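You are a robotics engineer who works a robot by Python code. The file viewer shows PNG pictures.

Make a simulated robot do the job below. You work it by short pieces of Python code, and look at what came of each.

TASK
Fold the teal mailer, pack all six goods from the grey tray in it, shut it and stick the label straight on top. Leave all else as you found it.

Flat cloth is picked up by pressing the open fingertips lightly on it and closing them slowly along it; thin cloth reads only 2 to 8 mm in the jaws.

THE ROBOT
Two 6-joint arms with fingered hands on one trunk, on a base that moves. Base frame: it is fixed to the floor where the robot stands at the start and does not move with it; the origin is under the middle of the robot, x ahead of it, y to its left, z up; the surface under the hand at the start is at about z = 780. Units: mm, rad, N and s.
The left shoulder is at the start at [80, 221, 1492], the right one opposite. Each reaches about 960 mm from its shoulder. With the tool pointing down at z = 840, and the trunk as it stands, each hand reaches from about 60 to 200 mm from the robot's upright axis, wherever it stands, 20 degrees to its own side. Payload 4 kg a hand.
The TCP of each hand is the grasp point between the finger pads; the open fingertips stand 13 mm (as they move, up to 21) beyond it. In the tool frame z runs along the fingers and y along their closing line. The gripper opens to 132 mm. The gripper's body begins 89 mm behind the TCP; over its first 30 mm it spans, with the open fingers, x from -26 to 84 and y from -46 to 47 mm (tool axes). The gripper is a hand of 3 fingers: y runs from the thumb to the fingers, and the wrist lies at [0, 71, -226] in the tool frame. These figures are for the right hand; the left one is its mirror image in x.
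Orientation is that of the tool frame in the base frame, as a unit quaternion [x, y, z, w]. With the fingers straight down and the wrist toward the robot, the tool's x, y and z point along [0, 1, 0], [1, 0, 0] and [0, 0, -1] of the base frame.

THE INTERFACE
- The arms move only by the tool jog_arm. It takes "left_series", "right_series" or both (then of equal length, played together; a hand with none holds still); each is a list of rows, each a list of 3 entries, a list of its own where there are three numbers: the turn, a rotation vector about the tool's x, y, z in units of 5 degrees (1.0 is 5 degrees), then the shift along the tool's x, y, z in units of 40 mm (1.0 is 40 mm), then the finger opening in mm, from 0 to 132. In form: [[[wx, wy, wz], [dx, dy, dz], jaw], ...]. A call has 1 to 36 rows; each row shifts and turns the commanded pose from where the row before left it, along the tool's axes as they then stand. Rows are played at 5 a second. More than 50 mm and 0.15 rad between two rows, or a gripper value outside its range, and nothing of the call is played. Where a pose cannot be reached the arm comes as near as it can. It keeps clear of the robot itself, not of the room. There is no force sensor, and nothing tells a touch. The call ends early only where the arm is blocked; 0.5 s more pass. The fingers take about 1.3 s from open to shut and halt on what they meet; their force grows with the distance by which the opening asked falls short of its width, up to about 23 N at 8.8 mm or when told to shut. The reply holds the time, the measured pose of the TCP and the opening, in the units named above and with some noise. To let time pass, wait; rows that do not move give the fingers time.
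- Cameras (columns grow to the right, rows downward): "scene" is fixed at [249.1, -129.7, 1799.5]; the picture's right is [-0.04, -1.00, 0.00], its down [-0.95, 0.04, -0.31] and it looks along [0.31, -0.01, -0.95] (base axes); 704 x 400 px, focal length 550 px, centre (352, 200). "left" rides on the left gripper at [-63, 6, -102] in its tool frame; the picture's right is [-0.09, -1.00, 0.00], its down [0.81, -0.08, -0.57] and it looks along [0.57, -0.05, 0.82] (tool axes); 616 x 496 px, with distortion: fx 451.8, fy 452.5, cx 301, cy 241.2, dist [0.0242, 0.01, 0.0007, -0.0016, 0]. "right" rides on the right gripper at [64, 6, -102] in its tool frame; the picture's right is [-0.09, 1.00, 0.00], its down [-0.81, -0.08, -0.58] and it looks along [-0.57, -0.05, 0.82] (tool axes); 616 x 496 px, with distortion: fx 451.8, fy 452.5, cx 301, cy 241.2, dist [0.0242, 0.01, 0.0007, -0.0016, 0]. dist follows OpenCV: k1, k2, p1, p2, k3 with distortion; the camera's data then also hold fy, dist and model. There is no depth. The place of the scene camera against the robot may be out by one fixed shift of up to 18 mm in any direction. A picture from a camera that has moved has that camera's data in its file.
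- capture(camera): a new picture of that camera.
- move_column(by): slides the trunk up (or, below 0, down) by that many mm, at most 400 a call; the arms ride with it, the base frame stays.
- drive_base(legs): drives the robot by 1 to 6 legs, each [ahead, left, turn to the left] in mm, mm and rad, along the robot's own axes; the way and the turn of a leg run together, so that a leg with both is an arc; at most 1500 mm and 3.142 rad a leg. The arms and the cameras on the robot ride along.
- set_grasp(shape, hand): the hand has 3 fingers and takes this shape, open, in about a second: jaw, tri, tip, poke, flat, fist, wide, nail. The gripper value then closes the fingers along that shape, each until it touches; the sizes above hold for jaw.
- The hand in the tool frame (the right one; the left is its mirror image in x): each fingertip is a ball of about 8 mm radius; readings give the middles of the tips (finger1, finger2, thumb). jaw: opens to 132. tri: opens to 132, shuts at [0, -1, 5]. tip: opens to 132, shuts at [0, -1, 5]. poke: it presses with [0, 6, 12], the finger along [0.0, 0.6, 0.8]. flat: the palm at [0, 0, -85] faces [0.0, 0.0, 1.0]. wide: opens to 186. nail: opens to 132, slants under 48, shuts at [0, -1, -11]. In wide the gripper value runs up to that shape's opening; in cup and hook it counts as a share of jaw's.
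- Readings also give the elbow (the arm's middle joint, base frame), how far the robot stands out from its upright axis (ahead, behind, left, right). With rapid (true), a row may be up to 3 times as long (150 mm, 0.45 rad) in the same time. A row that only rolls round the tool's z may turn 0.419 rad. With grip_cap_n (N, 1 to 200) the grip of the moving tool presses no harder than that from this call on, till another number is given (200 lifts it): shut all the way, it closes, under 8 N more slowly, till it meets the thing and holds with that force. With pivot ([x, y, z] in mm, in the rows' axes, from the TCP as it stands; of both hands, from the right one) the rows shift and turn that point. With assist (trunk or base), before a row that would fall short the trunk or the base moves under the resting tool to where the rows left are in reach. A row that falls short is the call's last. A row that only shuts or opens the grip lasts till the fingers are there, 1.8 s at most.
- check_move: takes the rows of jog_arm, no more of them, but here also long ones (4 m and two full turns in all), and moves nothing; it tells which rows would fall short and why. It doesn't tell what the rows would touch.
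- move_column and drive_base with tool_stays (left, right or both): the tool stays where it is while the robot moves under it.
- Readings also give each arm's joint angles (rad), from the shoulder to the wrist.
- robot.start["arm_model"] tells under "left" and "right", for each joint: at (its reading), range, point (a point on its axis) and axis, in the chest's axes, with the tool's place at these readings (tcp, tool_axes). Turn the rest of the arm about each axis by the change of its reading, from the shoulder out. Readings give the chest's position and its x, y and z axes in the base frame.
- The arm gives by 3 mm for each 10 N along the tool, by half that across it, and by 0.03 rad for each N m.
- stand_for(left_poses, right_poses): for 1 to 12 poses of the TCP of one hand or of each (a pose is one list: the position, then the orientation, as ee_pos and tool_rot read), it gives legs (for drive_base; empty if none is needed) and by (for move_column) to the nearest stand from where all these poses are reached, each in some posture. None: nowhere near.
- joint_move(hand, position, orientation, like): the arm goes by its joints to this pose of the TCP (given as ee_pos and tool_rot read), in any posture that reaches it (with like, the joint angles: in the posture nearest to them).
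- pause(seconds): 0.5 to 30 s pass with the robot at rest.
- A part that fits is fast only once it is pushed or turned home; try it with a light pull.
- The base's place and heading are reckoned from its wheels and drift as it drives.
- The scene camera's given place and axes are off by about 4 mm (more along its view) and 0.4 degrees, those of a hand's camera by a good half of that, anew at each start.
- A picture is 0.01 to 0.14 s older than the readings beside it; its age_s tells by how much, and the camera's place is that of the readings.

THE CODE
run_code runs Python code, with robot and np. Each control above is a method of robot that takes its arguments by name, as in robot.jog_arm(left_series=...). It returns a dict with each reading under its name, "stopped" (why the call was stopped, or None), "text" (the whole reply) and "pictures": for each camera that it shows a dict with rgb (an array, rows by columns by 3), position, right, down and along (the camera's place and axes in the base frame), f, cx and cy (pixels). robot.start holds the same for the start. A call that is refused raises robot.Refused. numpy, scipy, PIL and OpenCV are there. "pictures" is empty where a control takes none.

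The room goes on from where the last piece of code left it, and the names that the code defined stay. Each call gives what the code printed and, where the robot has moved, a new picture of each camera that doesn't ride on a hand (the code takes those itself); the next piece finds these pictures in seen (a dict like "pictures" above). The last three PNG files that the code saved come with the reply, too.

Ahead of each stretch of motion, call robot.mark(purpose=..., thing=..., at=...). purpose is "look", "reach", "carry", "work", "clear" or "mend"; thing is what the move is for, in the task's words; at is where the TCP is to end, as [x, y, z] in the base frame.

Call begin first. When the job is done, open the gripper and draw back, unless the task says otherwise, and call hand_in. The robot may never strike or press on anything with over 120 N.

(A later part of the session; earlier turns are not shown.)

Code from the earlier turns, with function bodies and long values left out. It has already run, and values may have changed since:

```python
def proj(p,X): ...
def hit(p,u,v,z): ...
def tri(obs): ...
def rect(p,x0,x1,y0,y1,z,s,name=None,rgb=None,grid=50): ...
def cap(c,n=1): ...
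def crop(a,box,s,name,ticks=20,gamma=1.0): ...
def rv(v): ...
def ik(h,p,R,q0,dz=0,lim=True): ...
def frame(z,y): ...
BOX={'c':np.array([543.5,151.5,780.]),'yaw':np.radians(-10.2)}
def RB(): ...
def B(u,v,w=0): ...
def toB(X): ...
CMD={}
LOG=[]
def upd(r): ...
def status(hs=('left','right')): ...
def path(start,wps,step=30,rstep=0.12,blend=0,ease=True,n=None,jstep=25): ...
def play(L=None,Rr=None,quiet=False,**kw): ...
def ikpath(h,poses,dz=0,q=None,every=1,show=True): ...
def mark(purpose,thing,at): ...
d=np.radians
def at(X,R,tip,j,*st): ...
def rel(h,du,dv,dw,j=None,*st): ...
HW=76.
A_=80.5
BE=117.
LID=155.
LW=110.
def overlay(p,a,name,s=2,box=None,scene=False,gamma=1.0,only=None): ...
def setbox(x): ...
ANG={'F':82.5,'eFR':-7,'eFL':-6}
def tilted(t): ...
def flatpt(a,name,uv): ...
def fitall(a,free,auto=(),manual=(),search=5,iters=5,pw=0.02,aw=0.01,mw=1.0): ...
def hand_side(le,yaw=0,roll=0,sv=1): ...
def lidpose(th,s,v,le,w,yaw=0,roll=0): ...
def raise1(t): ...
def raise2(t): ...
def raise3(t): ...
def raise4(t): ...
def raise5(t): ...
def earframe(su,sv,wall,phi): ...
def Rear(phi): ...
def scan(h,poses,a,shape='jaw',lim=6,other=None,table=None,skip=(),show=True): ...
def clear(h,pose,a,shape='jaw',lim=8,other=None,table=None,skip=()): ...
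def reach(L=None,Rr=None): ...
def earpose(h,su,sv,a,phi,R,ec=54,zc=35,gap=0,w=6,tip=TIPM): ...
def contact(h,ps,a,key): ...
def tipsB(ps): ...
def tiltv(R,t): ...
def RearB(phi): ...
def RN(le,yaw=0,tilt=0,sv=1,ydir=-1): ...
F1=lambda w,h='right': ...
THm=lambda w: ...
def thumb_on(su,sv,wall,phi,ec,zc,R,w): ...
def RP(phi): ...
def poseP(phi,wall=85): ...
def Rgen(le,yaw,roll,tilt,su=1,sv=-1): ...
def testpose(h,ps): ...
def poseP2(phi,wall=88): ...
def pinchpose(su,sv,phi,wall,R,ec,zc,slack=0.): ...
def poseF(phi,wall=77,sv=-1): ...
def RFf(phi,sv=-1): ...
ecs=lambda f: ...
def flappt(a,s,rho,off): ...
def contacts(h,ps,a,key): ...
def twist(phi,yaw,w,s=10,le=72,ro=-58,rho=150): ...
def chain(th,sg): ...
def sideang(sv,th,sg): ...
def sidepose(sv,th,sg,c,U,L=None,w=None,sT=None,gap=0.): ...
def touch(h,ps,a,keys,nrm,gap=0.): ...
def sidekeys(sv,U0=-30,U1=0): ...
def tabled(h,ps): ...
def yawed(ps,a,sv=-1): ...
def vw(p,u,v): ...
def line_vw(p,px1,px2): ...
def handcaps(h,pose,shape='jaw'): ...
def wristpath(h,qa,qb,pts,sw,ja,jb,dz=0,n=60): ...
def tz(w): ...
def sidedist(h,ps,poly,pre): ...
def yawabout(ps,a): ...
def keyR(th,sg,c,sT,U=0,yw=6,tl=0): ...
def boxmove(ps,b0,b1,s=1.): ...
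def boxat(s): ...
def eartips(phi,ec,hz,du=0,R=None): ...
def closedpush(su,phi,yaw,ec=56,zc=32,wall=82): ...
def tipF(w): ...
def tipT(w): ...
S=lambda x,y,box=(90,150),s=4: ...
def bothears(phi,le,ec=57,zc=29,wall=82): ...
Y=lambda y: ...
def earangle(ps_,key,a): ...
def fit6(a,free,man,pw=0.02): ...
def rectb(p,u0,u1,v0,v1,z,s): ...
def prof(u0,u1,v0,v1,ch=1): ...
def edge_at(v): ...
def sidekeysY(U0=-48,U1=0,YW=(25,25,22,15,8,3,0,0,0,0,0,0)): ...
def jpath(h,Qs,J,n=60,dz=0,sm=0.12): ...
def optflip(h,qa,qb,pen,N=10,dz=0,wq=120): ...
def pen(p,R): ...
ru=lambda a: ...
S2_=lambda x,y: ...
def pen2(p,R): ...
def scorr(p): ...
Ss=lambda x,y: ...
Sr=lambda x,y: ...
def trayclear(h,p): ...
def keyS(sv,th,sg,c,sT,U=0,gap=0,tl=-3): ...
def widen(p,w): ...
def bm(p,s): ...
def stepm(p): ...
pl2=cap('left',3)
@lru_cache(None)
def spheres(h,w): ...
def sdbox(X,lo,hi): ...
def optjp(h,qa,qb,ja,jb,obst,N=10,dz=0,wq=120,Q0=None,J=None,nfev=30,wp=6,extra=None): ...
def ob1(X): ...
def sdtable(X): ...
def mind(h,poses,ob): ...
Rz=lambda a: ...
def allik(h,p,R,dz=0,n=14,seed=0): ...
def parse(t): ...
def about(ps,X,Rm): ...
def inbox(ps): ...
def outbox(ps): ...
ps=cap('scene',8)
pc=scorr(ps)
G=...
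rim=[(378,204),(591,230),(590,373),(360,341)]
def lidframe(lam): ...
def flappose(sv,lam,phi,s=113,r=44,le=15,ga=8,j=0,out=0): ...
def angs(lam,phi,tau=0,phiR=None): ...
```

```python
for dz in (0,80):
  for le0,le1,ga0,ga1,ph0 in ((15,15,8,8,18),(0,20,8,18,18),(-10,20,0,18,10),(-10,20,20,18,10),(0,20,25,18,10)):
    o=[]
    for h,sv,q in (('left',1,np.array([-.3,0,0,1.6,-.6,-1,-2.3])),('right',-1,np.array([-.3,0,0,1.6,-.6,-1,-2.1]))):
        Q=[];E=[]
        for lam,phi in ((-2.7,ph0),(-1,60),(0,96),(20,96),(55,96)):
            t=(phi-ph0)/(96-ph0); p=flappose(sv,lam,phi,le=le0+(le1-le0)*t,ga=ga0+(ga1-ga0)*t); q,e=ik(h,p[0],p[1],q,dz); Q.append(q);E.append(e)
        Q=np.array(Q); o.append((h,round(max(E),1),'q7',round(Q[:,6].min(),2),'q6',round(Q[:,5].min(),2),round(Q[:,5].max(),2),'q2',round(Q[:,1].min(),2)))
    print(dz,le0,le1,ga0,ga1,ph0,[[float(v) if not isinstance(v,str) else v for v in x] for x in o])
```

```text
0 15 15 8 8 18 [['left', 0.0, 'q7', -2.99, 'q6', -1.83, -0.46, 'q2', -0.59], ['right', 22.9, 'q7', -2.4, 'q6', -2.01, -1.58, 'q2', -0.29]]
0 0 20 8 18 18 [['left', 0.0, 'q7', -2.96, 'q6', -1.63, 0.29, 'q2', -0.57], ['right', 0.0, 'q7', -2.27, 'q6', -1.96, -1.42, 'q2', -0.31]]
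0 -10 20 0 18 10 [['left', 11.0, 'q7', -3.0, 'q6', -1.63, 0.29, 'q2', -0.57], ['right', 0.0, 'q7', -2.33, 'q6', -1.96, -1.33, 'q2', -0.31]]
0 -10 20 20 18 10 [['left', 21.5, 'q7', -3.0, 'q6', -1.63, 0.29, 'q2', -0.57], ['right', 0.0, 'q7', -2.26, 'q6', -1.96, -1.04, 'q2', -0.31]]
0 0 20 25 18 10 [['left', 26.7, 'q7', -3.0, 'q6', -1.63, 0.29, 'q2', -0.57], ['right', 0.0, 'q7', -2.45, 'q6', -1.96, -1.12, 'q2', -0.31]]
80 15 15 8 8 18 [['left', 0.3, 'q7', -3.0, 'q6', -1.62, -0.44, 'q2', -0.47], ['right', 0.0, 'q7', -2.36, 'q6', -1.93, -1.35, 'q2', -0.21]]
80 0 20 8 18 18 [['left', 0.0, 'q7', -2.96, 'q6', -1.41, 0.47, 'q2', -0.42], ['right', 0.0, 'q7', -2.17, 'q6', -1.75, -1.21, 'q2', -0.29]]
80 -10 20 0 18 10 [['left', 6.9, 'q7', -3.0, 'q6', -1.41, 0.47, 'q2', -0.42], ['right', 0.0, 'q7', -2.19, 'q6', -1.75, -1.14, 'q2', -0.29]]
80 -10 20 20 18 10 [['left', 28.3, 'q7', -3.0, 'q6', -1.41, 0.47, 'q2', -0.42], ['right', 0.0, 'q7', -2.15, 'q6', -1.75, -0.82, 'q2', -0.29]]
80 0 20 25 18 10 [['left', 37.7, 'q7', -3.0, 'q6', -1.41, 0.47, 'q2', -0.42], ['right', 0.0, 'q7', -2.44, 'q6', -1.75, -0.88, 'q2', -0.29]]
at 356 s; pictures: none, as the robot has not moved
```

```python
def tuckpose(lam,tau,t,st,v=0,gf=0,gt=0):
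    H,es,ei=lidframe(lam); Kc=H+es*LID; et=np.cos(d(tau))*es+np.sin(d(tau))*ei; no=np.sin(d(tau))*es-np.cos(d(tau))*ei
    f=Kc+et*t+no*(9.3+gf); th=H+es*st-ei*(10+gt); y=f-th; L_=np.linalg.norm(y); y/=L_; z=np.array([-y[2],0,y[0]])
    if z@ei<0 and tau<60: z=-z
    w=L_-17; return at(B(*(f+[0,v,0])),RB()@frame(z,y),tipF(w),w)
TK=[(55,0,62,100),(55,25,60,102),(56,50,55,107),(57,75,50,112),(59,95,46,118),(63,106,43,122),(70,103,30,125)]
bnow=[BOX['c'][0],BOX['c'][1]-0.6,np.degrees(BOX['yaw'])]
for bx in (bnow,[455,30,-3],[470,30,2],[490,20,2],[470,0,0]):
  setbox(bx)
  for dz in (0,60):
    o=[]
    for h,sv,q in (('left',1,np.array([-.3,0,0,1.6,-.6,-1,-2.3])),('right',-1,np.array([-.3,0,0,1.6,-.6,-1,-2.1]))):
        Q=[];E=[]; ph0=5 if sv>0 else 13
        for lam,phi in ((-2.7,ph0),(-1,60),(0,96),(20,96),(55,96)):
            t=(phi-ph0)/(96-ph0); p=flappose(sv,lam,phi,le=5+13*t,ga=8+6*t); q,e=ik(h,p[0],p[1],q,dz); Q.append(q);E.append(e)
        Q=np.array(Q); o.append((h[0],round(max(E),1),'q7',round(Q[:,6].min(),2),'q6',round(Q[:,5].min(),2),round(Q[:,5].max(),2),'q2',round(Q[:,1].min(),2)))
    Q=[];E=[]; q=np.array([-.5,0,0,1.6,-.6,-1,-2.1])
    for k in TK:
        p=tuckpose(*k,v=-20); q,e=ik('right',p[0],p[1],q,dz); Q.append(q);E.append(e)
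    print(np.round(bx),dz,[[float(v) if not isinstance(v,str) else v for v in x] for x in o],'tuck',round(max(E),1),np.round(Q[0],2),np.round(Q[-1],2))
setbox(bnow)
for k in TK:
    p=tuckpose(*k,v=-20); print(k,toB(p[0]),np.round(RB().T@p[1][:,2],2),round(p[2],1),clear('right',p,angs(k[0],90,k[1]),lim=5)[:4])
```

```text
[425.  48. -13.] 0 [['l', 36.0, 'q7', -3.0, 'q6', -1.71, -0.32, 'q2', -0.58], ['r', 4.9, 'q7', -2.42, 'q6', -2.01, -1.44, 'q2', -0.29]] tuck 0.0 [-0.58  0.18  0.    1.66 -0.07 -1.78 -2.36] [-1.22 -0.14  0.    1.64 -1.26 -1.42 -1.55]
[425.  48. -13.] 60 [['l', 36.6, 'q7', -3.0, 'q6', -1.55, -0.38, 'q2', -0.48], ['r', 0.0, 'q7', -2.37, 'q6', -1.88, -1.27, 'q2', -0.27]] tuck 0.0 [-0.58  0.17  0.    1.5  -0.07 -1.61 -2.35] [-1.22 -0.1   0.    1.42 -1.29 -1.37 -1.37]
[455  30  -3] 0 [['l', 5.3, 'q7', -3.0, 'q6', -1.79, -0.85, 'q2', -0.52], ['r', 0.0, 'q7', -2.64, 'q6', -1.91, -1.34, 'q2', -0.39]] tuck 0.0 [-0.52  0.24  0.    1.58 -0.05 -1.75 -2.58] [-1.05 -0.25  0.    1.74 -1.26 -1.1  -1.64]
[455  30  -3] 60 [['l', 6.9, 'q7', -3.0, 'q6', -1.63, -0.84, 'q2', -0.43], ['r', 0.0, 'q7', -2.61, 'q6', -1.75, -1.2, 'q2', -0.3]] tuck 0.0 [-0.52  0.23  0.    1.42 -0.05 -1.58 -2.58] [-1.05 -0.21  0.    1.52 -1.35 -1.06 -1.45]
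[470  30   2] 0 [['l', 0.0, 'q7', -2.96, 'q6', -1.83, -1.03, 'q2', -0.48], ['r', 0.0, 'q7', -2.73, 'q6', -1.85, -1.11, 'q2', -0.4]] tuck 0.0 [-0.5   0.29  0.    1.52 -0.04 -1.73 -2.68] [-0.96 -0.27  0.    1.76 -1.24 -0.93 -1.7 ]
[470  30   2] 60 [['l', 0.0, 'q7', -2.96, 'q6', -1.67, -1.0, 'q2', -0.39], ['r', 0.0, 'q7', -2.71, 'q6', -1.69, -1.08, 'q2', -0.31]] tuck 0.0 [-0.5   0.28  0.    1.36 -0.04 -1.55 -2.67] [-0.96 -0.23  0.    1.54 -1.37 -0.89 -1.49]
[490  20   2] 0 [['l', 0.0, 'q7', -2.94, 'q6', -1.82, -1.01, 'q2', -0.43], ['r', 0.0, 'q7', -2.76, 'q6', -1.82, -1.02, 'q2', -0.38]] tuck 0.0 [-0.47  0.32  0.    1.47 -0.04 -1.71 -2.72] [-0.88 -0.26  0.    1.75 -1.22 -0.86 -1.74]
[490  20   2] 60 [['l', 0.0, 'q7', -2.94, 'q6', -1.67, -0.98, 'q2', -0.34], ['r', 0.0, 'q7', -2.74, 'q6', -1.67, -0.99, 'q2', -0.29]] tuck 0.0 [-0.47  0.32  0.    1.3  -0.04 -1.54 -2.71] [-0.88 -0.22  0.    1.53 -1.38 -0.81 -1.51]
[470   0   0] 0 [['l', 0.0, 'q7', -2.92, 'q6', -1.84, -1.07, 'q2', -0.44], ['r', 0.0, 'q7', -2.76, 'q6', -1.84, -1.08, 'q2', -0.44]] tuck 0.0 [-0.45  0.25  0.    1.58 -0.04 -1.74 -2.7 ] [-0.91 -0.32  0.    1.8  -1.24 -0.92 -1.7 ]
[470   0   0] 60 [['l', 0.0, 'q7', -2.92, 'q6', -1.68, -1.04, 'q2', -0.35], ['r', 0.0, 'q7', -2.75, 'q6', -1.69, -1.05, 'q2', -0.35]] tuck 0.0 [-0.45  0.24  0.    1.41 -0.04 -1.57 -2.7 ] [-0.92 -0.27  0.    1.58 -1.38 -0.88 -1.48]
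(55, 0, 62, 100) [-41.37 -20.   181.71] [-0.57  0.   -0.82] 100.0 [(0.0, 'f1d', 'tuck'), (0.0, 'f2d', 'tuck'), (0.5, 'thd', 'lid')]
(55, 25, 60, 102) [-49.27 -20.   170.93] [-0.36 -0.   -0.93] 97.5 [(-0.0, 'f1d', 'tuck'), (-0.0, 'f2d', 'tuck'), (0.5, 'thd', 'lid')]
(56, 50, 55, 107) [-52.91 -20.   157.81] [-0.12  0.   -0.99] 84.6 [(-0.0, 'f1d', 'tuck'), (-0.0, 'f2d', 'tuck'), (0.4, 'thd', 'lid')]
(57, 75, 50, 112) [-51.6  -20.   147.02] [ 0.13  0.   -0.99] 68.7 [(0.0, 'f1d', 'tuck'), (0.0, 'f2d', 'tuck'), (0.4, 'thd', 'lid')]
(59, 95, 46, 118) [-50.55 -20.   138.89] [ 0.38 -0.   -0.93] 53.7 [(-0.0, 'f1d', 'tuck'), (-0.0, 'f2d', 'tuck'), (0.3, 'thd', 'lid')]
(63, 106, 43, 122) [-52.5  -20.   129.49] [ 0.56 -0.   -0.83] 44.7 [(-0.0, 'f1d', 'tuck'), (-0.0, 'f2d', 'tuck'), (0.2, 'thd', 'lid')]
(70, 103, 30, 125) [-58.86 -20.   120.74] [ 0.53 -0.   -0.85] 35.5 [(0.0, 'f1d', 'tuck'), (-0.0, 'f2d', 'tuck'), (0.3, 'thd', 'lid')]
at 356 s; pictures: none, as the robot has not moved
```

```python
ZT={'red':799,'blue':799,'green':799,'yellow':799,'white':791.3,'purple':796.1}
def item(k):
    P=np.array([hit(pc,*q,ZT[k]) for q in G[k]]); c=P.mean(0); e1=(P[1]-P[0]+P[2]-P[3])/2; e2=(P[2]-P[1]+P[3]-P[0])/2
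    o=[]
    for e,f in ((e1,e2),(e2,e1)):
        a=np.degrees(np.arctan2(e[1],e[0]))%180; b=(np.degrees(np.arctan2(f[1],f[0]))+90)%180; b+=180*np.round((a-b)/180); wa=e@e/(e@e+f@f)
        o.append((round(float(np.linalg.norm(e)),1),round(float(wa*a+(1-wa)*b),1)))
    return c,o
for k in G: print(k,item(k))
def RD(hd,lean_=0):
    """fingers down, y at this heading; lean_: top of the hand away from its camera side (right hand)"""
    return frame([0,0,-1],[np.cos(d(hd)),np.sin(d(hd)),0])@rv([0,d(lean_),0])
b0=np.array(bnow); b1=np.array([471,10,2.0]); setbox(b0)
cl=[CMD['left'][0]+RB()@[0,0.5,-1],CMD['left'][1],0]
lb=inbox(cl); N=11
sN=np.array([p[0][0] for p in path([np.zeros(3),np.eye(3),0],[[np.array([1.,0,0]),np.eye(3),0]],n=N)])
L=[[cl[0],cl[1],12],cl,cl,cl,cl]; Bs=[b0]*5
for s in sN:
    setbox(b0+(b1-b0)*s); L.append(outbox(lb)); Bs.append(b0+(b1-b0)*s)
setbox(b0)
cw,_=item('white'); hw=[np.r_[cw[:2],870.],RD(173),112]
Rr=path(CMD['right'],[[B(-85,20,128),Rz(10)@RN(36,sv=1),116],[np.array([345,-170,925.]),RD(172)@rv([0,d(0),0]),112],[np.array([390,-400,905.]),RD(173),112],hw],step=45,rstep=0.12,blend=1.0)
print(len(L),len(Rr))
for i,r in enumerate(Rr):
    k=min(i,len(L)-1); setbox(Bs[k]); c=clear('right',r,ANG,lim=14,other=('left',L[k]))[:2]
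    if c: print(i,c)
setbox(b0); ikpath('left',L); Qr,_=ikpath('right',Rr); print(np.round(Qr[:,4:].T,2)); print(reach(L,Rr))
```

```text
red (array([ 371.11, -213.94,  799.  ]), [(55.6, 81.8), (85.1, 171.8)])
blue (array([ 372.87, -320.07,  799.  ]), [(55.6, 118.5), (114.5, 28.5)])
green (array([ 500.47, -289.05,  799.  ]), [(69.1, 162.7), (55.3, 72.7)])
yellow (array([ 490.  , -359.87,  799.  ]), [(60.7, 162.2), (50.6, 72.2)])
white (array([ 402.58, -482.58,  791.3 ]), [(136.3, 83.0), (95.4, 173.0)])
purple (array([ 294.18, -507.99,  796.1 ]), [(75.4, 76.4), (50.6, 166.4)])
16 17
0 [(4.8, 'thm', 'Of2p'), (5.7, 'thd', 'Of2p')]
1 [(4.1, 'thd', 'Of2p'), (13.0, 'body', 'Owrist')]
2 [(17.8, 'body', 'Owrist'), (25.4, 'neck', 'Owrist')]
3 [(31.3, 'body', 'Owrist')]
left ik err max 0.0 at 15 min [-0.4  -0.01  0.    1.33 -0.69 -1.73 -1.35] max [-0.34  0.12  0.    1.48 -0.64 -1.56 -1.09] end [-0.4   0.12  0.    1.33 -0.64 -1.73 -1.09]
right ik err max 102.7 at 16 min [-0.74 -0.47  0.    1.68 -0.34 -1.08 -3.  ] max [ 0.44 -0.17  0.    2.17  0.31 -0.44 -2.06] end [ 0.44 -0.17  0.    1.71 -0.34 -0.75 -3.  ]
[[ 0.31  0.03 -0.15 -0.21 -0.21 -0.22 -0.25 -0.27 -0.31 -0.19 -0.11 -0.16 -0.21 -0.25 -0.29 -0.33 -0.34]
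 [-0.44 -0.54 -0.65 -0.77 -0.86 -0.94 -1.   -1.05 -1.08 -1.03 -1.   -0.98 -0.95 -0.92 -0.86 -0.79 -0.75]
 [-2.44 -2.2  -2.06 -2.09 -2.19 -2.3  -2.41 -2.52 -2.63 -2.84 -3.   -3.   -3.   -3.   -3.   -3.   -3.  ]]
right hand would fall short: row 11, 12, 13, 14, 15, 16, 17 (row 11: joint 6 at its end (1 is at the shoulder); short by 12.0 mm and 0.0 rad; another posture of the arm reaches the last pose; with assist the robot looks for a place from which the rows are in reach)
False
at 356 s; pictures: scene
```

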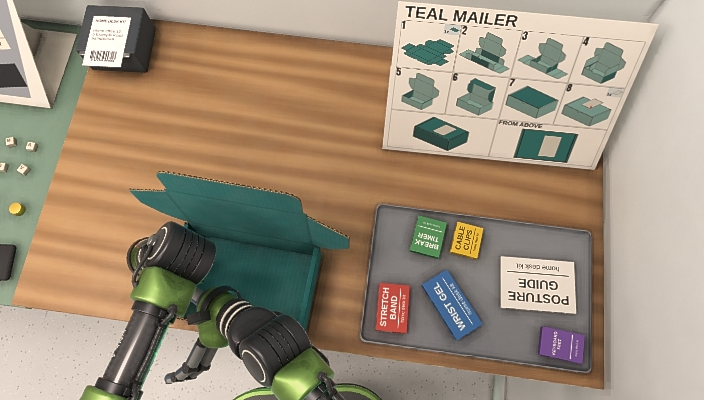

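```python
def wr(h,p,R,dz=0,q0=None):
    best=None
    for q7 in (-2.5,-1,0.5,2):
        q,e=ik(h,p,R,np.array([0,0,0,1.5,0,-1.2,q7]) if q0 is None else q0,dz)
        if best is None or e<best[1]-0.1: best=(q,e)
    return best
for k in G:
    c,o=item(k)
    for L_,hd in o:
        s=''
        for hh in (hd,hd-180):
            for z in (797,930):
                q,e=wr('right',np.r_[c[:2],z],RD(hh)); s+=f' | {hh:.0f} z{z} e{e:.0f} q1 {q[0]:.2f} q2 {q[1]:.2f} q5 {q[4]:.2f} q6 {q[5]:.2f} q7 {q[6]:.2f}'
        print(k,L_,s)
setbox([470,10,0])
for v in (-70,-35,35):
    s=''
    for hh in (180,90):
        for w in (20,130):
            q,e=wr('right',B(0,v,w),RD(hh)); s+=f' | {hh:.0f} w{w} e{e:.0f} q1 {q[0]:.2f} q2 {q[1]:.2f} q5 {q[4]:.2f} q6 {q[5]:.2f} q7 {q[6]:.2f}'
    print('box',v,s)
setbox(b0)
```

```text
red 55.6  | 82 z797 e0 q1 -0.25 q2 -0.14 q5 -0.64 q6 -1.69 q7 -1.16 | 82 z930 e0 q1 -0.25 q2 -0.17 q5 -0.71 q6 -1.99 q7 -1.41 | -98 z797 e0 q1 0.22 q2 -0.20 q5 0.70 q6 -1.49 q7 1.41 | -98 z930 e0 q1 0.22 q2 -0.23 q5 0.71 q6 -1.78 q7 1.66
red 85.1  | 172 z797 e0 q1 -0.08 q2 -0.37 q5 -0.22 q6 -0.69 q7 -2.80 | 172 z930 e0 q1 -0.08 q2 -0.42 q5 -0.16 q6 -1.06 q7 -2.89 | -8 z797 e18 q1 0.00 q2 -0.05 q5 0.10 q6 -2.01 q7 0.16 | -8 z930 e85 q1 -0.02 q2 -0.30 q5 0.12 q6 -2.01 q7 0.22
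blue 55.6  | 118 z797 e0 q1 0.14 q2 -0.27 q5 -0.65 q6 -1.03 q7 -1.97 | 118 z930 e0 q1 0.14 q2 -0.31 q5 -0.56 q6 -1.35 q7 -2.20 | -62 z797 e0 q1 0.45 q2 -0.00 q5 -2.73 q6 1.97 q7 -2.47 | -62 z930 e57 q1 0.40 q2 -0.19 q5 0.47 q6 -2.01 q7 0.88
blue 114.5  | 28 z797 e0 q1 0.18 q2 -0.01 q5 -0.45 q6 -1.95 q7 -0.73 | 28 z930 e52 q1 0.23 q2 -0.18 q5 -0.51 q6 -2.01 q7 -0.95 | -152 z797 e0 q1 0.51 q2 -0.26 q5 0.66 q6 -1.08 q7 1.90 | -152 z930 e0 q1 0.51 q2 -0.30 q5 0.58 q6 -1.39 q7 2.14
green 69.1  | 163 z797 e0 q1 0.13 q2 -0.02 q5 -0.17 q6 -0.72 q7 -2.88 | 163 z930 e0 q1 0.13 q2 -0.05 q5 -0.12 q6 -1.11 q7 -2.95 | -17 z797 e0 q1 0.18 q2 0.42 q5 0.08 q6 -1.95 q7 0.13 | -17 z930 e84 q1 0.17 q2 0.13 q5 0.11 q6 -2.01 q7 0.19
green 55.3  | 73 z797 e0 q1 0.00 q2 0.23 q5 -0.66 q6 -1.59 q7 -1.20 | 73 z930 e0 q1 0.00 q2 0.17 q5 -0.71 q6 -1.91 q7 -1.46 | -107 z797 e0 q1 0.32 q2 0.16 q5 -2.44 q6 1.43 q7 -1.72 | -107 z930 e0 q1 0.32 q2 0.12 q5 -2.43 q6 1.74 q7 -1.46
yellow 60.7  | 162 z797 e10 q1 0.36 q2 -0.01 q5 0.12 q6 -0.70 q7 3.00 | 162 z930 e16 q1 0.37 q2 -0.04 q5 0.11 q6 -1.09 q7 3.00 | -18 z797 e0 q1 0.32 q2 0.45 q5 -0.01 q6 -1.93 q7 -0.01 | -18 z930 e85 q1 0.32 q2 0.16 q5 -0.01 q6 -2.01 q7 -0.02
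yellow 50.6  | 72 z797 e0 q1 0.16 q2 0.21 q5 -0.69 q6 -1.50 q7 -1.32 | 72 z930 e0 q1 0.16 q2 0.16 q5 -0.71 q6 -1.81 q7 -1.58 | -108 z797 e0 q1 0.48 q2 0.22 q5 -2.46 q6 1.51 q7 -1.84 | -108 z930 e0 q1 0.48 q2 0.17 q5 -2.43 q6 1.82 q7 -1.58
white 136.3  | 83 z797 e0 q1 0.52 q2 0.05 q5 -0.70 q6 -1.18 q7 -1.76 | 83 z930 e0 q1 0.52 q2 0.02 q5 -0.64 q6 -1.50 q7 -2.01 | -97 z797 e0 q1 0.81 q2 0.27 q5 -2.61 q6 1.78 q7 -2.26 | -97 z930 e27 q1 0.79 q2 0.16 q5 -2.53 q6 2.01 q7 -2.01
white 95.4  | 173 z797 e0 q1 0.78 q2 -0.02 q5 0.53 q6 -0.89 q7 2.26 | 173 z930 e0 q1 0.78 q2 -0.05 q5 0.43 q6 -1.24 q7 2.46 | -7 z797 e0 q1 0.60 q2 0.34 q5 -0.32 q6 -1.92 q7 -0.49 | -7 z930 e67 q1 0.62 q2 0.11 q5 -0.39 q6 -2.01 q7 -0.69
purple 75.4  | 76 z797 e0 q1 0.75 q2 -0.13 q5 -0.67 q6 -1.12 q7 -1.87 | 76 z930 e0 q1 0.75 q2 -0.16 q5 -0.60 q6 -1.44 q7 -2.11 | -104 z797 e0 q1 1.06 q2 0.11 q5 -2.66 q6 1.89 q7 -2.35 | -104 z930 e45 q1 1.02 q2 -0.04 q5 0.55 q6 -2.01 q7 1.02
purple 50.6  | 166 z797 e0 q1 1.07 q2 -0.16 q5 0.60 q6 -0.98 q7 2.08 | 166 z930 e0 q1 1.06 q2 -0.19 q5 0.51 q6 -1.31 q7 2.30 | -14 z797 e0 q1 0.81 q2 0.14 q5 -0.39 q6 -1.96 q7 -0.62 | -14 z930 e62 q1 0.85 q2 -0.06 q5 -0.45 q6 -2.01 q7 -0.82
box -70  | 180 w20 e0 q1 -0.46 q2 -0.02 q5 -0.41 q6 -0.81 q7 -2.49 | 180 w130 e0 q1 -0.46 q2 -0.05 q5 -0.33 q6 -1.12 q7 -2.63 | 90 w20 e0 q1 -0.53 q2 0.26 q5 -0.59 q6 -1.72 q7 -1.01 | 90 w130 e0 q1 -0.53 q2 0.21 q5 -0.65 q6 -2.00 q7 -1.22
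box -35  | 180 w20 e0 q1 -0.55 q2 0.03 q5 -0.46 q6 -0.84 q7 -2.38 | 180 w130 e0 q1 -0.55 q2 -0.01 q5 -0.38 q6 -1.14 q7 -2.54 | 90 w20 e0 q1 -0.60 q2 0.32 q5 -0.57 q6 -1.73 q7 -0.94 | 90 w130 e3 q1 -0.59 q2 0.25 q5 -0.63 q6 -2.01 q7 -1.16
box 35  | 180 w20 e0 q1 -0.69 q2 0.14 q5 -0.55 q6 -0.89 q7 -2.21 | 180 w130 e0 q1 -0.69 q2 0.10 q5 -0.46 q6 -1.18 q7 -2.39 | 90 w20 e0 q1 -0.71 q2 0.50 q5 -0.51 q6 -1.69 q7 -0.80 | 90 w130 e7 q1 -0.71 q2 0.38 q5 -0.58 q6 -2.01 q7 -1.02
at 356 s; pictures: none, as the robot has not moved
```

```python
cb,_=item('blue'); hb=[np.r_[cb[:2],885.],RD(118.5),72]
Rr=path(CMD['right'],[[B(-108,52,106),Rz(18)@RN(49,sv=1),118,25],[B(-85,0,128),Rz(6)@RN(34,sv=1),110],[np.array([350,-190,920.]),RD(145),85],hb],step=45,rstep=0.12,blend=0.9)
print(len(L),len(Rr))
for i,r in enumerate(Rr):
    k=min(i,len(L)-1); setbox(Bs[k]); c=clear('right',r,ANG,lim=14,other=('left',L[k]))[:2]
    if c: print(i,c)
setbox(b0); Qr,_=ikpath('right',Rr); print(np.round(Qr[:,4:].T,2)); print(reach(L,Rr))
```

```text
16 16
0 [(8.6, 'thm', 'Of2p'), (9.5, 'thd', 'Of2p')]
1 [(9.8, 'thd', 'Of2p'), (17.8, 'thd', 'Of2m')]
2 [(22.8, 'thd', 'Of2p'), (28.0, 'thd', 'Of2m')]
3 [(31.6, 'body', 'Owrist')]
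right ik err max 0.0 at 1 min [-0.74 -0.43  0.    1.66 -0.58 -1.29 -2.53] max [ 0.14 -0.24  0.    2.13  0.41 -0.4  -1.92] end [ 0.14 -0.31  0.    1.95 -0.58 -1.24 -2.13]
[[ 0.41  0.21 -0.05 -0.23 -0.33 -0.36 -0.39 -0.42 -0.45 -0.49 -0.54 -0.57 -0.57 -0.57 -0.58 -0.58]
 [-0.4  -0.42 -0.53 -0.66 -0.78 -0.89 -0.99 -1.08 -1.16 -1.22 -1.28 -1.29 -1.27 -1.25 -1.24 -1.24]
 [-2.53 -2.34 -2.11 -1.97 -1.92 -1.93 -1.97 -2.01 -2.05 -2.1  -2.15 -2.17 -2.16 -2.15 -2.14 -2.13]]
True
at 356 s; pictures: scene
```

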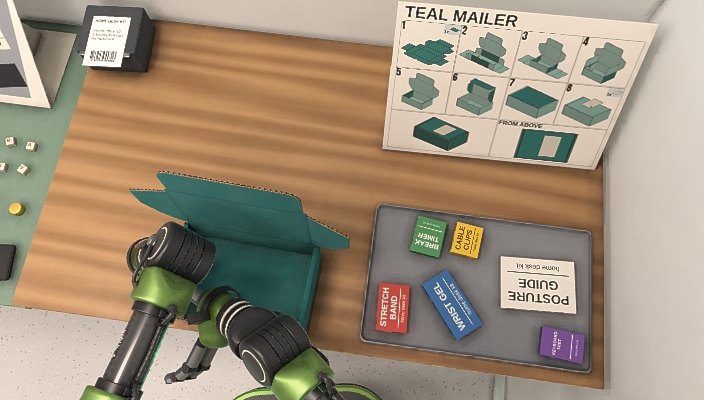

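```python
mark('carry','mailer, square it up for packing',L[-1][0])
play(L,Rr,quiet=True); setbox([470,10,0]); status()
pl=cap('left',3); pr=cap('right',4); ps=cap('scene',4)
x,a2=fitall(dict(ANG),['B','lid','dL','dR','tuck'],auto=[(ps,True,['lid','dL','dR','tuck'])],search=5,aw=0.15)
overlay(pl,ANG,'a.png',1.6); crop(pr,(0,0,616,496),1.7,'b.png',50); overlay(ps,ANG,'c.png',3.5,(90,130,400,340),scene=True)
```

```text
left B [ -1.  119.1  38.5] err(B) [ 2.56  1.27 -1.44] rot err [0.   0.07 0.21] w 5.5 wide q [-0.4   0.11  0.    1.35 -0.64 -1.74 -1.09]
   tipsB [[-11.5, 107.3, 32.4], [11.8, 108.9, 33.7], [-2.3, 128.8, 36.1]]
right B [ -97.4 -331.5  104.8] err(B) [-0.27 -0.83 -0.2 ] rot err [ 0.33  0.08 -0.01] w 71.5 jaw q [ 0.15 -0.32  0.    1.97 -0.57 -1.24 -2.14]
   tipsB [[-129.2, -299.1, 99.7], [-107.6, -286.8, 100.4], [-75.9, -371.1, 101.0]]
t 359.8 stopped None chest z 1492.5
fit [470.5   8.9   1.3] {'B': 90.1, 'lid': -2.5, 'dL': 0.2, 'dR': 13.2, 'tuck': -0.7} n 115 rms 0.57 manual []
at 360 s; pictures: scene, a.png, b.png, c.png
```

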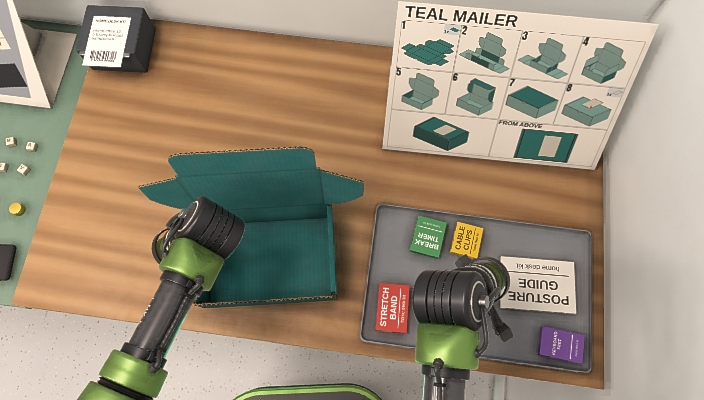

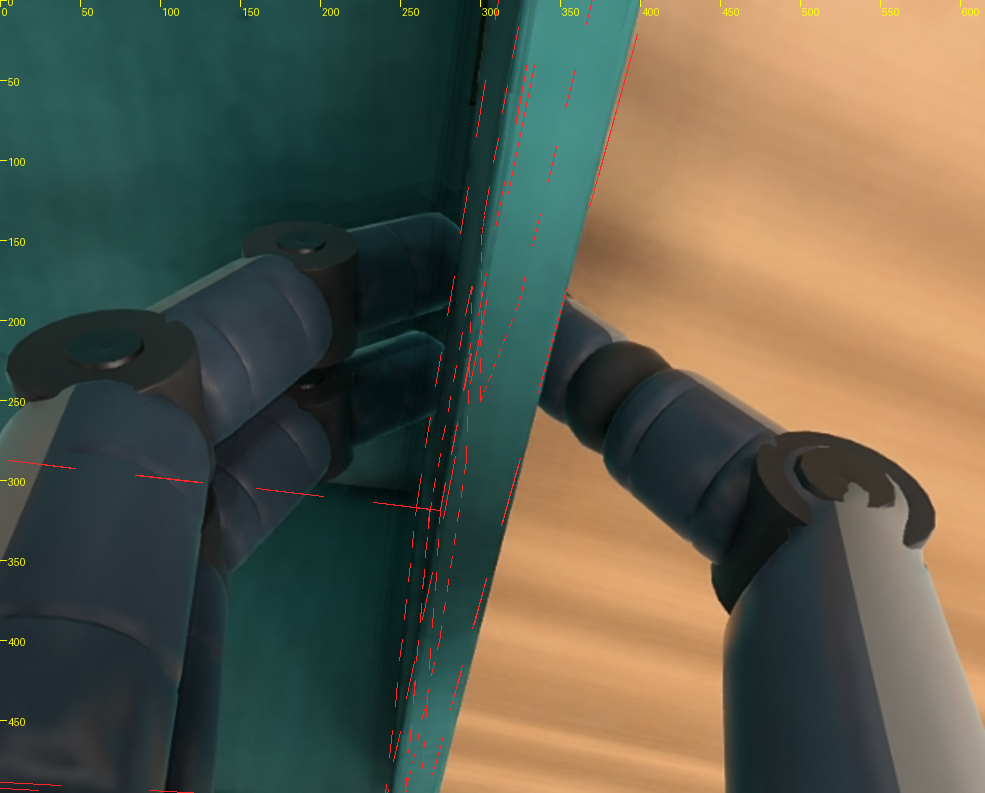

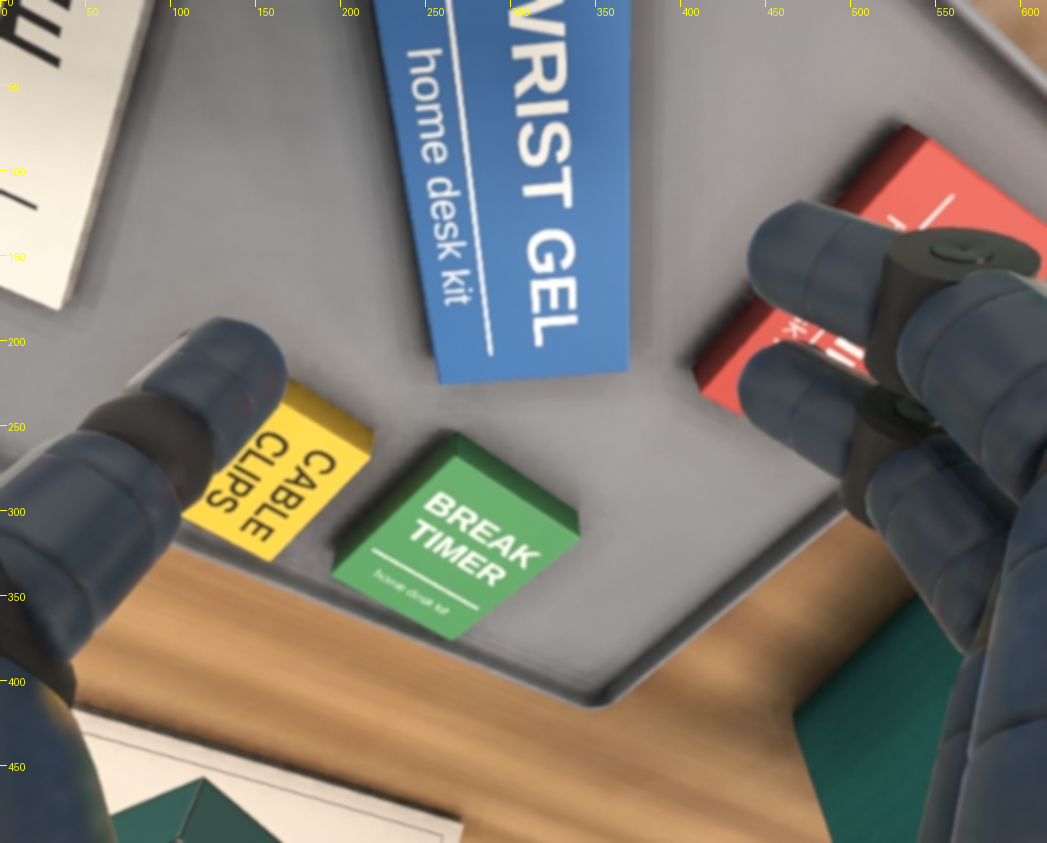

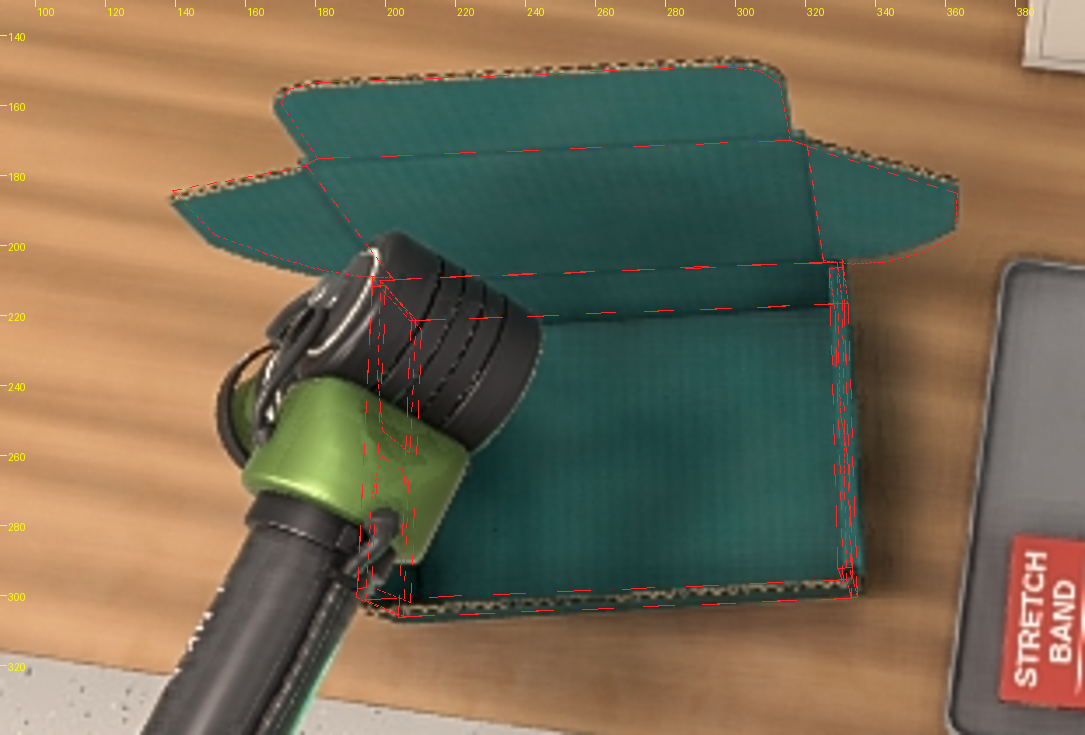

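```python
setbox(x); ANG.update({k:a2[k] for k in ('B','lid','dL','dR','tuck')})
crop(pr,(140,195,440,395),3.6,'a.png',10); crop(pr,(395,55,616,250),4.5,'b.png',10)
prA=pr
for n,a_,b_ in (('blue',(259,226),(446.8,268.8)),('blue',(369,218),(421.8,284.8)),('green',(268,268),(439,257)),('green',(340,315),(410.2,249.8)),('green',(266,376),(418.2,215.2)),('green',(195,339),(447.2,222.4)),('yellow',(219,268),(449.8,251.8)),('yellow',(159,330),(457.4,221.6)),('red',(546,80),(407,333.5)),('red',(412,231),(410,285.2)),('white',(36,182),(500.5,256))):
    print(n,tri([(pr,*a_),(pc,*b_)]))
```

```text
blue (array([ 437.28, -317.29,  796.54]), [array([-0.6,  0.1]), array([-0.1,  0.1])])
blue (array([ 410.08, -269.19,  798.35]), [array([ 0.8, -0.7]), array([ 0.1, -0.2])])
green (array([ 459.36, -304.36,  798.37]), [array([-1.2,  0.3]), array([-0.3,  0.2])])
green (array([ 476.05, -252.95,  796.81]), [array([ 0.3, -0.2]), array([ 0.1, -0.1])])
green (array([ 542.36, -273.25,  797.28]), [array([ 0.6, -0.2]), array([ 0.2, -0.1])])
green (array([ 524.79, -325.48,  799.66]), [array([-1.2,  0.1]), array([-0.3,  0.2])])
yellow (array([ 469.4 , -326.82,  797.08]), [array([ 1.6, -0.4]), array([ 0.4, -0.2])])
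yellow (array([ 526.18, -345.89,  798.55]), [array([ 0.3, -0.1]), array([ 0.1, -0. ])])
red (array([ 324.54, -235.56,  799.72]), [array([ 0.3, -0.5]), array([-0. , -0.1])])
red (array([ 409.02, -246.91,  799.54]), [array([-1.1,  0.8]), array([-0.1,  0.4])])
white (array([ 458.4 , -421.52,  790.84]), [array([1.1, 0.3]), array([0.3, 0. ])])
at 360 s; pictures: a.png, b.png
```

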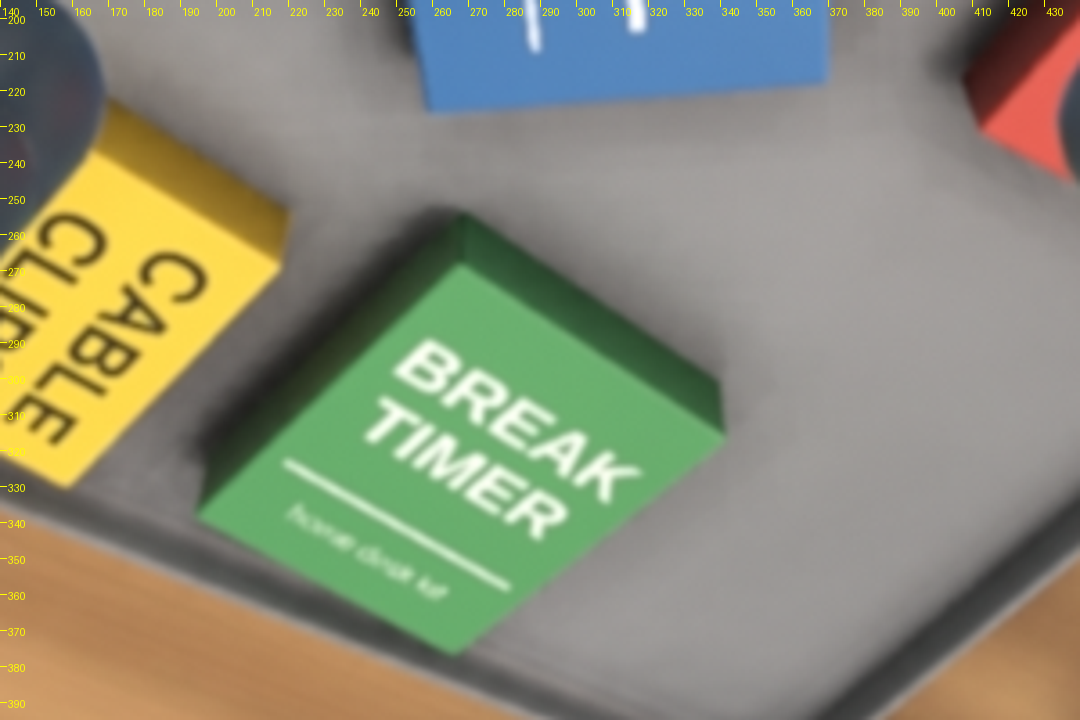

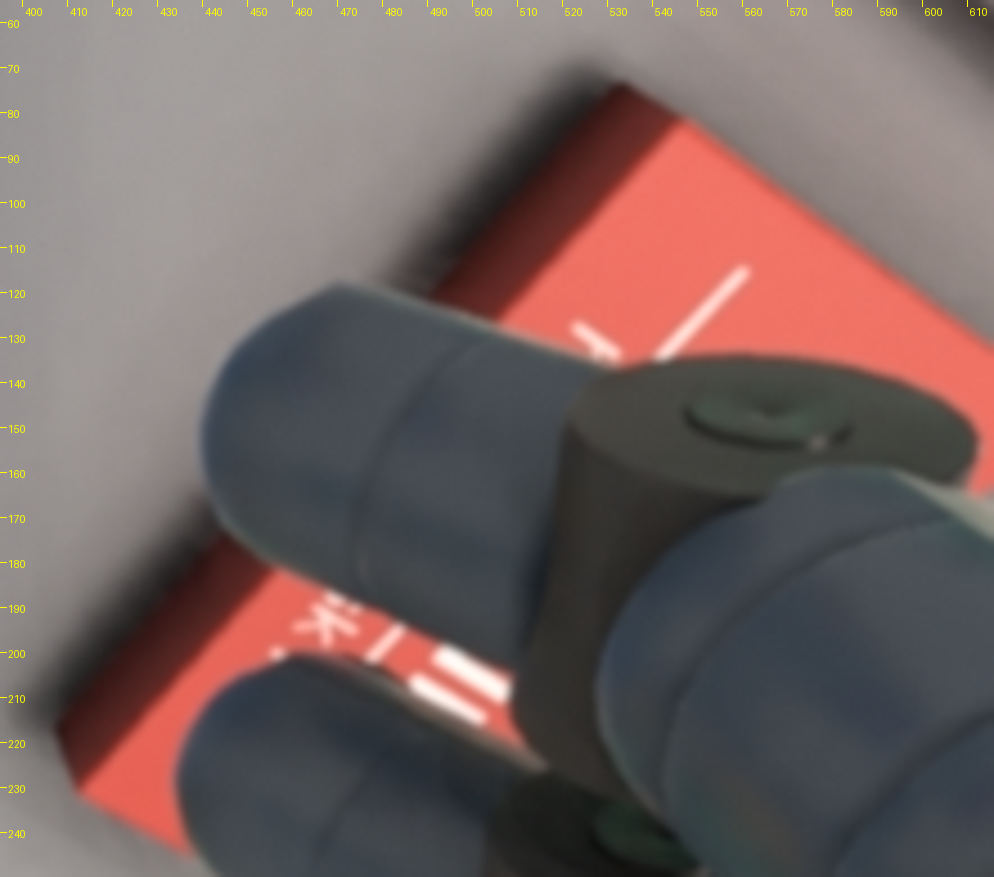

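```python
def thick(p,top,bot,z):
    X=hit(p,*top,z); ts=np.arange(0,25,0.1); e=[np.linalg.norm(proj(p,X-[0,0,t])-bot) for t in ts]; return round(float(ts[np.argmin(e)]),1),round(float(min(e)),1)
print('green',thick(pr,(268,268),(269.5,253.5),798),thick(pr,(341.5,316),(340,300.5),798))
print('yellow',thick(pr,(217.5,269),(220.5,253.5),798))
print('red',thick(pr,(546.5,81.5),(533,73),799.5),thick(pr,(412,231),(407,217.5),799.5))
ZT.update(red=799.3,green=798,yellow=798,blue=797.5,white=791)
for k in G: print(k,item(k))
print(toB(hit(pr,466,421,780)))
crop(pr,(0,0,120,200),5,'a.png',10)
```

```text
green (12.8, 0.3) (12.9, 0.2)
yellow (13.5, 0.6)
red (12.6, 0.1) (12.5, 0.0)
red (array([ 371.07, -213.92,  799.3 ]), [(55.6, 81.8), (85.0, 171.8)])
blue (array([ 373.05, -320.34,  797.5 ]), [(55.7, 118.5), (114.7, 28.5)])
green (array([ 500.72, -289.21,  798.  ]), [(69.2, 162.7), (55.4, 72.7)])
yellow (array([ 490.24, -360.1 ,  798.  ]), [(60.7, 162.2), (50.6, 72.2)])
white (array([ 402.62, -482.69,  791.  ]), [(136.3, 83.0), (95.4, 173.0)])
purple (array([ 294.18, -507.99,  796.1 ]), [(75.4, 76.4), (50.6, 166.4)])
[  80.23 -118.21    0.  ]
at 360 s; pictures: a.png
```

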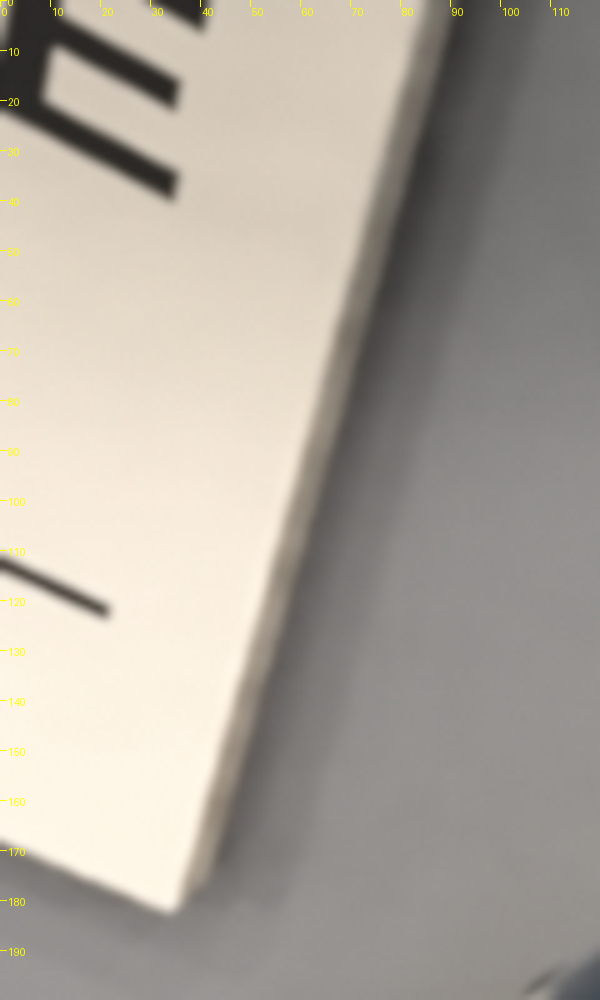

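```python
w=rel('left',0,0,0,34); mark('clear','mailer left side wall',w[0]+[0,0,90])
play(L=[w],quiet=True,grip_cap_n=200)
r=upd(robot.move_column(by=90,tool_stays='right')); LOG.append(r['text'])
CMD['left'][0]=CMD['left'][0]+[0,0,90]
status(); print(r['text'])
```

```text
left B [  0.11 118.21 128.9 ] err(B) [ 1.44 -0.76 -1.04] rot err [0.   0.07 0.21] w 34.3 wide q [-0.4   0.11  0.    1.34 -0.64 -1.74 -1.09]
   tipsB [[-10.9, 92.8, 123.1], [13.6, 94.0, 124.2], [-0.7, 144.1, 125.4]]
right B [-105.1  -328.09  104.4 ] err(B) [ 0.11 -0.84 -0.6 ] rot err [ 0.22  0.05 -0.01] w 71.4 jaw q [ 0.15 -0.28  0.    1.67 -0.64 -1.02 -1.98]
   tipsB [[-136.1, -295.0, 99.3], [-114.3, -283.2, 99.9], [-84.5, -368.2, 100.7]]
t 363.2 stopped None chest z 1582.0
t: 363.2
left_ee_pos: [467.9, 127.7, 908.9]
left_tool_rot: [0.999, 0.038, 0.025, -0.001]
left_width: 34.3
left_shape: wide
left_fingertips: [[-12.6, 24.8, 5.2], [11.9, 24.9, 5.3], [0.4, -25.9, 3.5]]
left_joint angles: [-0.403, 0.108, 0.0, 1.342, -0.639, -1.74, -1.089]
left_elbow: [151.8, 188.9, 1212.0]
right_ee_pos: [373.0, -320.9, 884.4]
right_tool_rot: [-0.246, 0.969, 0.002, 0.0]
right_width: 71.4
right_shape: jaw
right_fingertips: [[12.5, 43.6, 5.3], [-12.3, 44.1, 4.7], [0.0, -45.1, 3.5]]
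right_joint angles: [0.148, -0.281, 0.0, 1.669, -0.641, -1.025, -1.977]
right_elbow: [11.2, -210.9, 1206.9]
trunk travel left (down, up): [-834.0, 6.0]
robot x, y, heading: [2.0, -1.8, -0.002]
stands out: [513.0, 290.0, 314.0, 393.0]
chest position: [2.9, -0.6, 1582.0]
chest axes: [[1.0, 0.0, -0.0014], [0.0, 1.0, 0.0004], [0.0014, -0.0004, 1.0]]
at 363 s; pictures: scene
```

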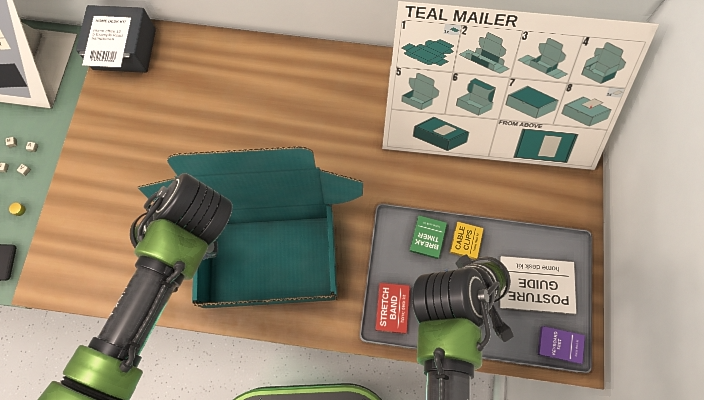

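```python
ANG.update(F=88,eFL=90,eBL=90,eFR=90,eBR=90)
fl=flappose(1,-2.5,8,le=5,ga=8,j=44); waitL=[fl[0]+RB()@np.array([-5,115,12.]),fl[1],44]
L=path(CMD['left'],[[B(10,190,165),Rz(-35)@CMD['left'][1],40],waitL],step=35,rstep=0.13,blend=1.2)
scan('left',L,ANG,lim=20); ikpath('left',L)
pb=[np.r_[item('blue')[0][:2],799.3],RD(118.5),70]
Rr=path(CMD['right'],[[pb[0]+[0,0,20],pb[1],70],pb+[8]],step=22)
print(len(L),len(Rr),reach(L,Rr),clear('right',[B(2,42,120),RB()@RD(90),60],ANG,lim=20,other=('left',waitL)),clear('right',[B(2,42,17),RB()@RD(90),64],ANG,lim=20,other=('left',waitL),skip=('base',)))
```

```text
left near: []
left ik err max 22.4 at 12 min [-0.39 -0.05  0.    1.37 -0.7  -1.7  -3.  ] max [ 0.16  0.1   0.    1.67  0.03 -1.08 -1.16] end [ 0.15  0.1   0.    1.59  0.02 -1.13 -3.  ]
left hand would fall short: row 12, 13 (row 12: joint 6 at its end (1 is at the shoulder); short by 5.0 mm and 0.035 rad; no clear posture reaches the last pose from here; it does with the base 71.0 mm ahead and 71.0 to the left; it does with the tool turned by [-0.157, -0.209, 0.052] rad about the base axes; with assist the robot looks for a place from which the rows are in reach)
13 7 False [] [(7.7, 'f1p', 'iL'), (7.7, 'f2p', 'iL'), (8.9, 'f1m', 'iL'), (8.9, 'f2m', 'iL'), (10.6, 'f1d', 'iL'), (10.6, 'f2d', 'iL'), (11.7, 'f1p', 'eFL'), (11.7, 'f2p', 'eBL')]
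at 363 s; pictures: scene
```

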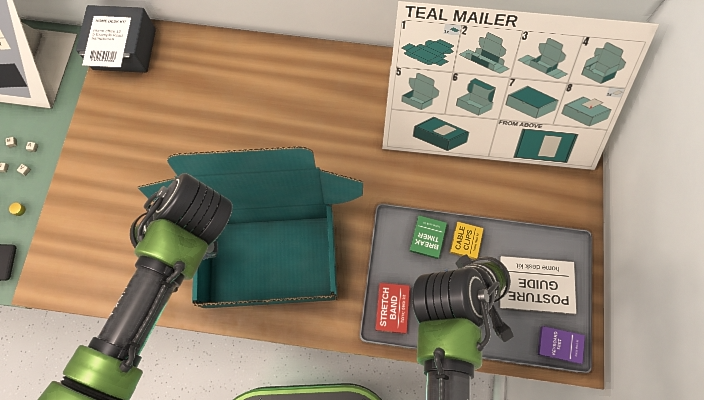

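```python
waitL=[fl[0]+RB()@np.array([-15,110,12.]),Rz(20)@fl[1],44]
L=path(CMD['left'],[[B(10,190,165),Rz(-30)@CMD['left'][1],40],waitL],step=35,rstep=0.13,blend=1.2)
ikpath('left',L); ok=reach(L,Rr); scan('left',L,ANG,lim=20)
if ok:
    mark('reach','blue wrist gel pack',pb[0])
    play(L,[CMD['right']]*(len(L)-len(Rr))+Rr)
    pr=cap('right',2); pl=cap('left',2); crop(pr,(0,0,616,496),1.5,'a.png',50); overlay(pl,ANG,'b.png',1.5)
```

```text
left ik err max 0.0 at 8 min [-0.39 -0.04  0.    1.37 -0.7  -1.7  -2.72] max [ 0.15  0.09  0.    1.67 -0.09 -1.13 -1.17] end [ 0.15  0.06  0.    1.64 -0.09 -1.13 -2.72]
left near: []
left B [ 65.27 267.35 207.9 ] err(B) [ 0.95  3.16 -0.25] rot err [ 0.07 -0.06  0.14] w 43.1 wide q [ 0.16  0.05  0.    1.66 -0.1  -1.13 -2.72]
   tipsB [[33.7, 263.9, 205.0], [44.6, 242.2, 208.4], [90.9, 279.9, 200.0]]
right B [-105.5  -328.08   20.4 ] err(B) [-0.46 -0.55  1.1 ] rot err [ 0.22  0.05 -0.01] w 70.3 jaw q [ 0.15 -0.19  0.    1.32 -0.76 -0.83 -1.77]
   tipsB [[-135.5, -295.5, 16.7], [-114.5, -284.8, 15.0], [-85.4, -367.4, 16.2]]
t 365.8 stopped None chest z 1581.9
at 366 s; pictures: scene, a.png, b.png
```

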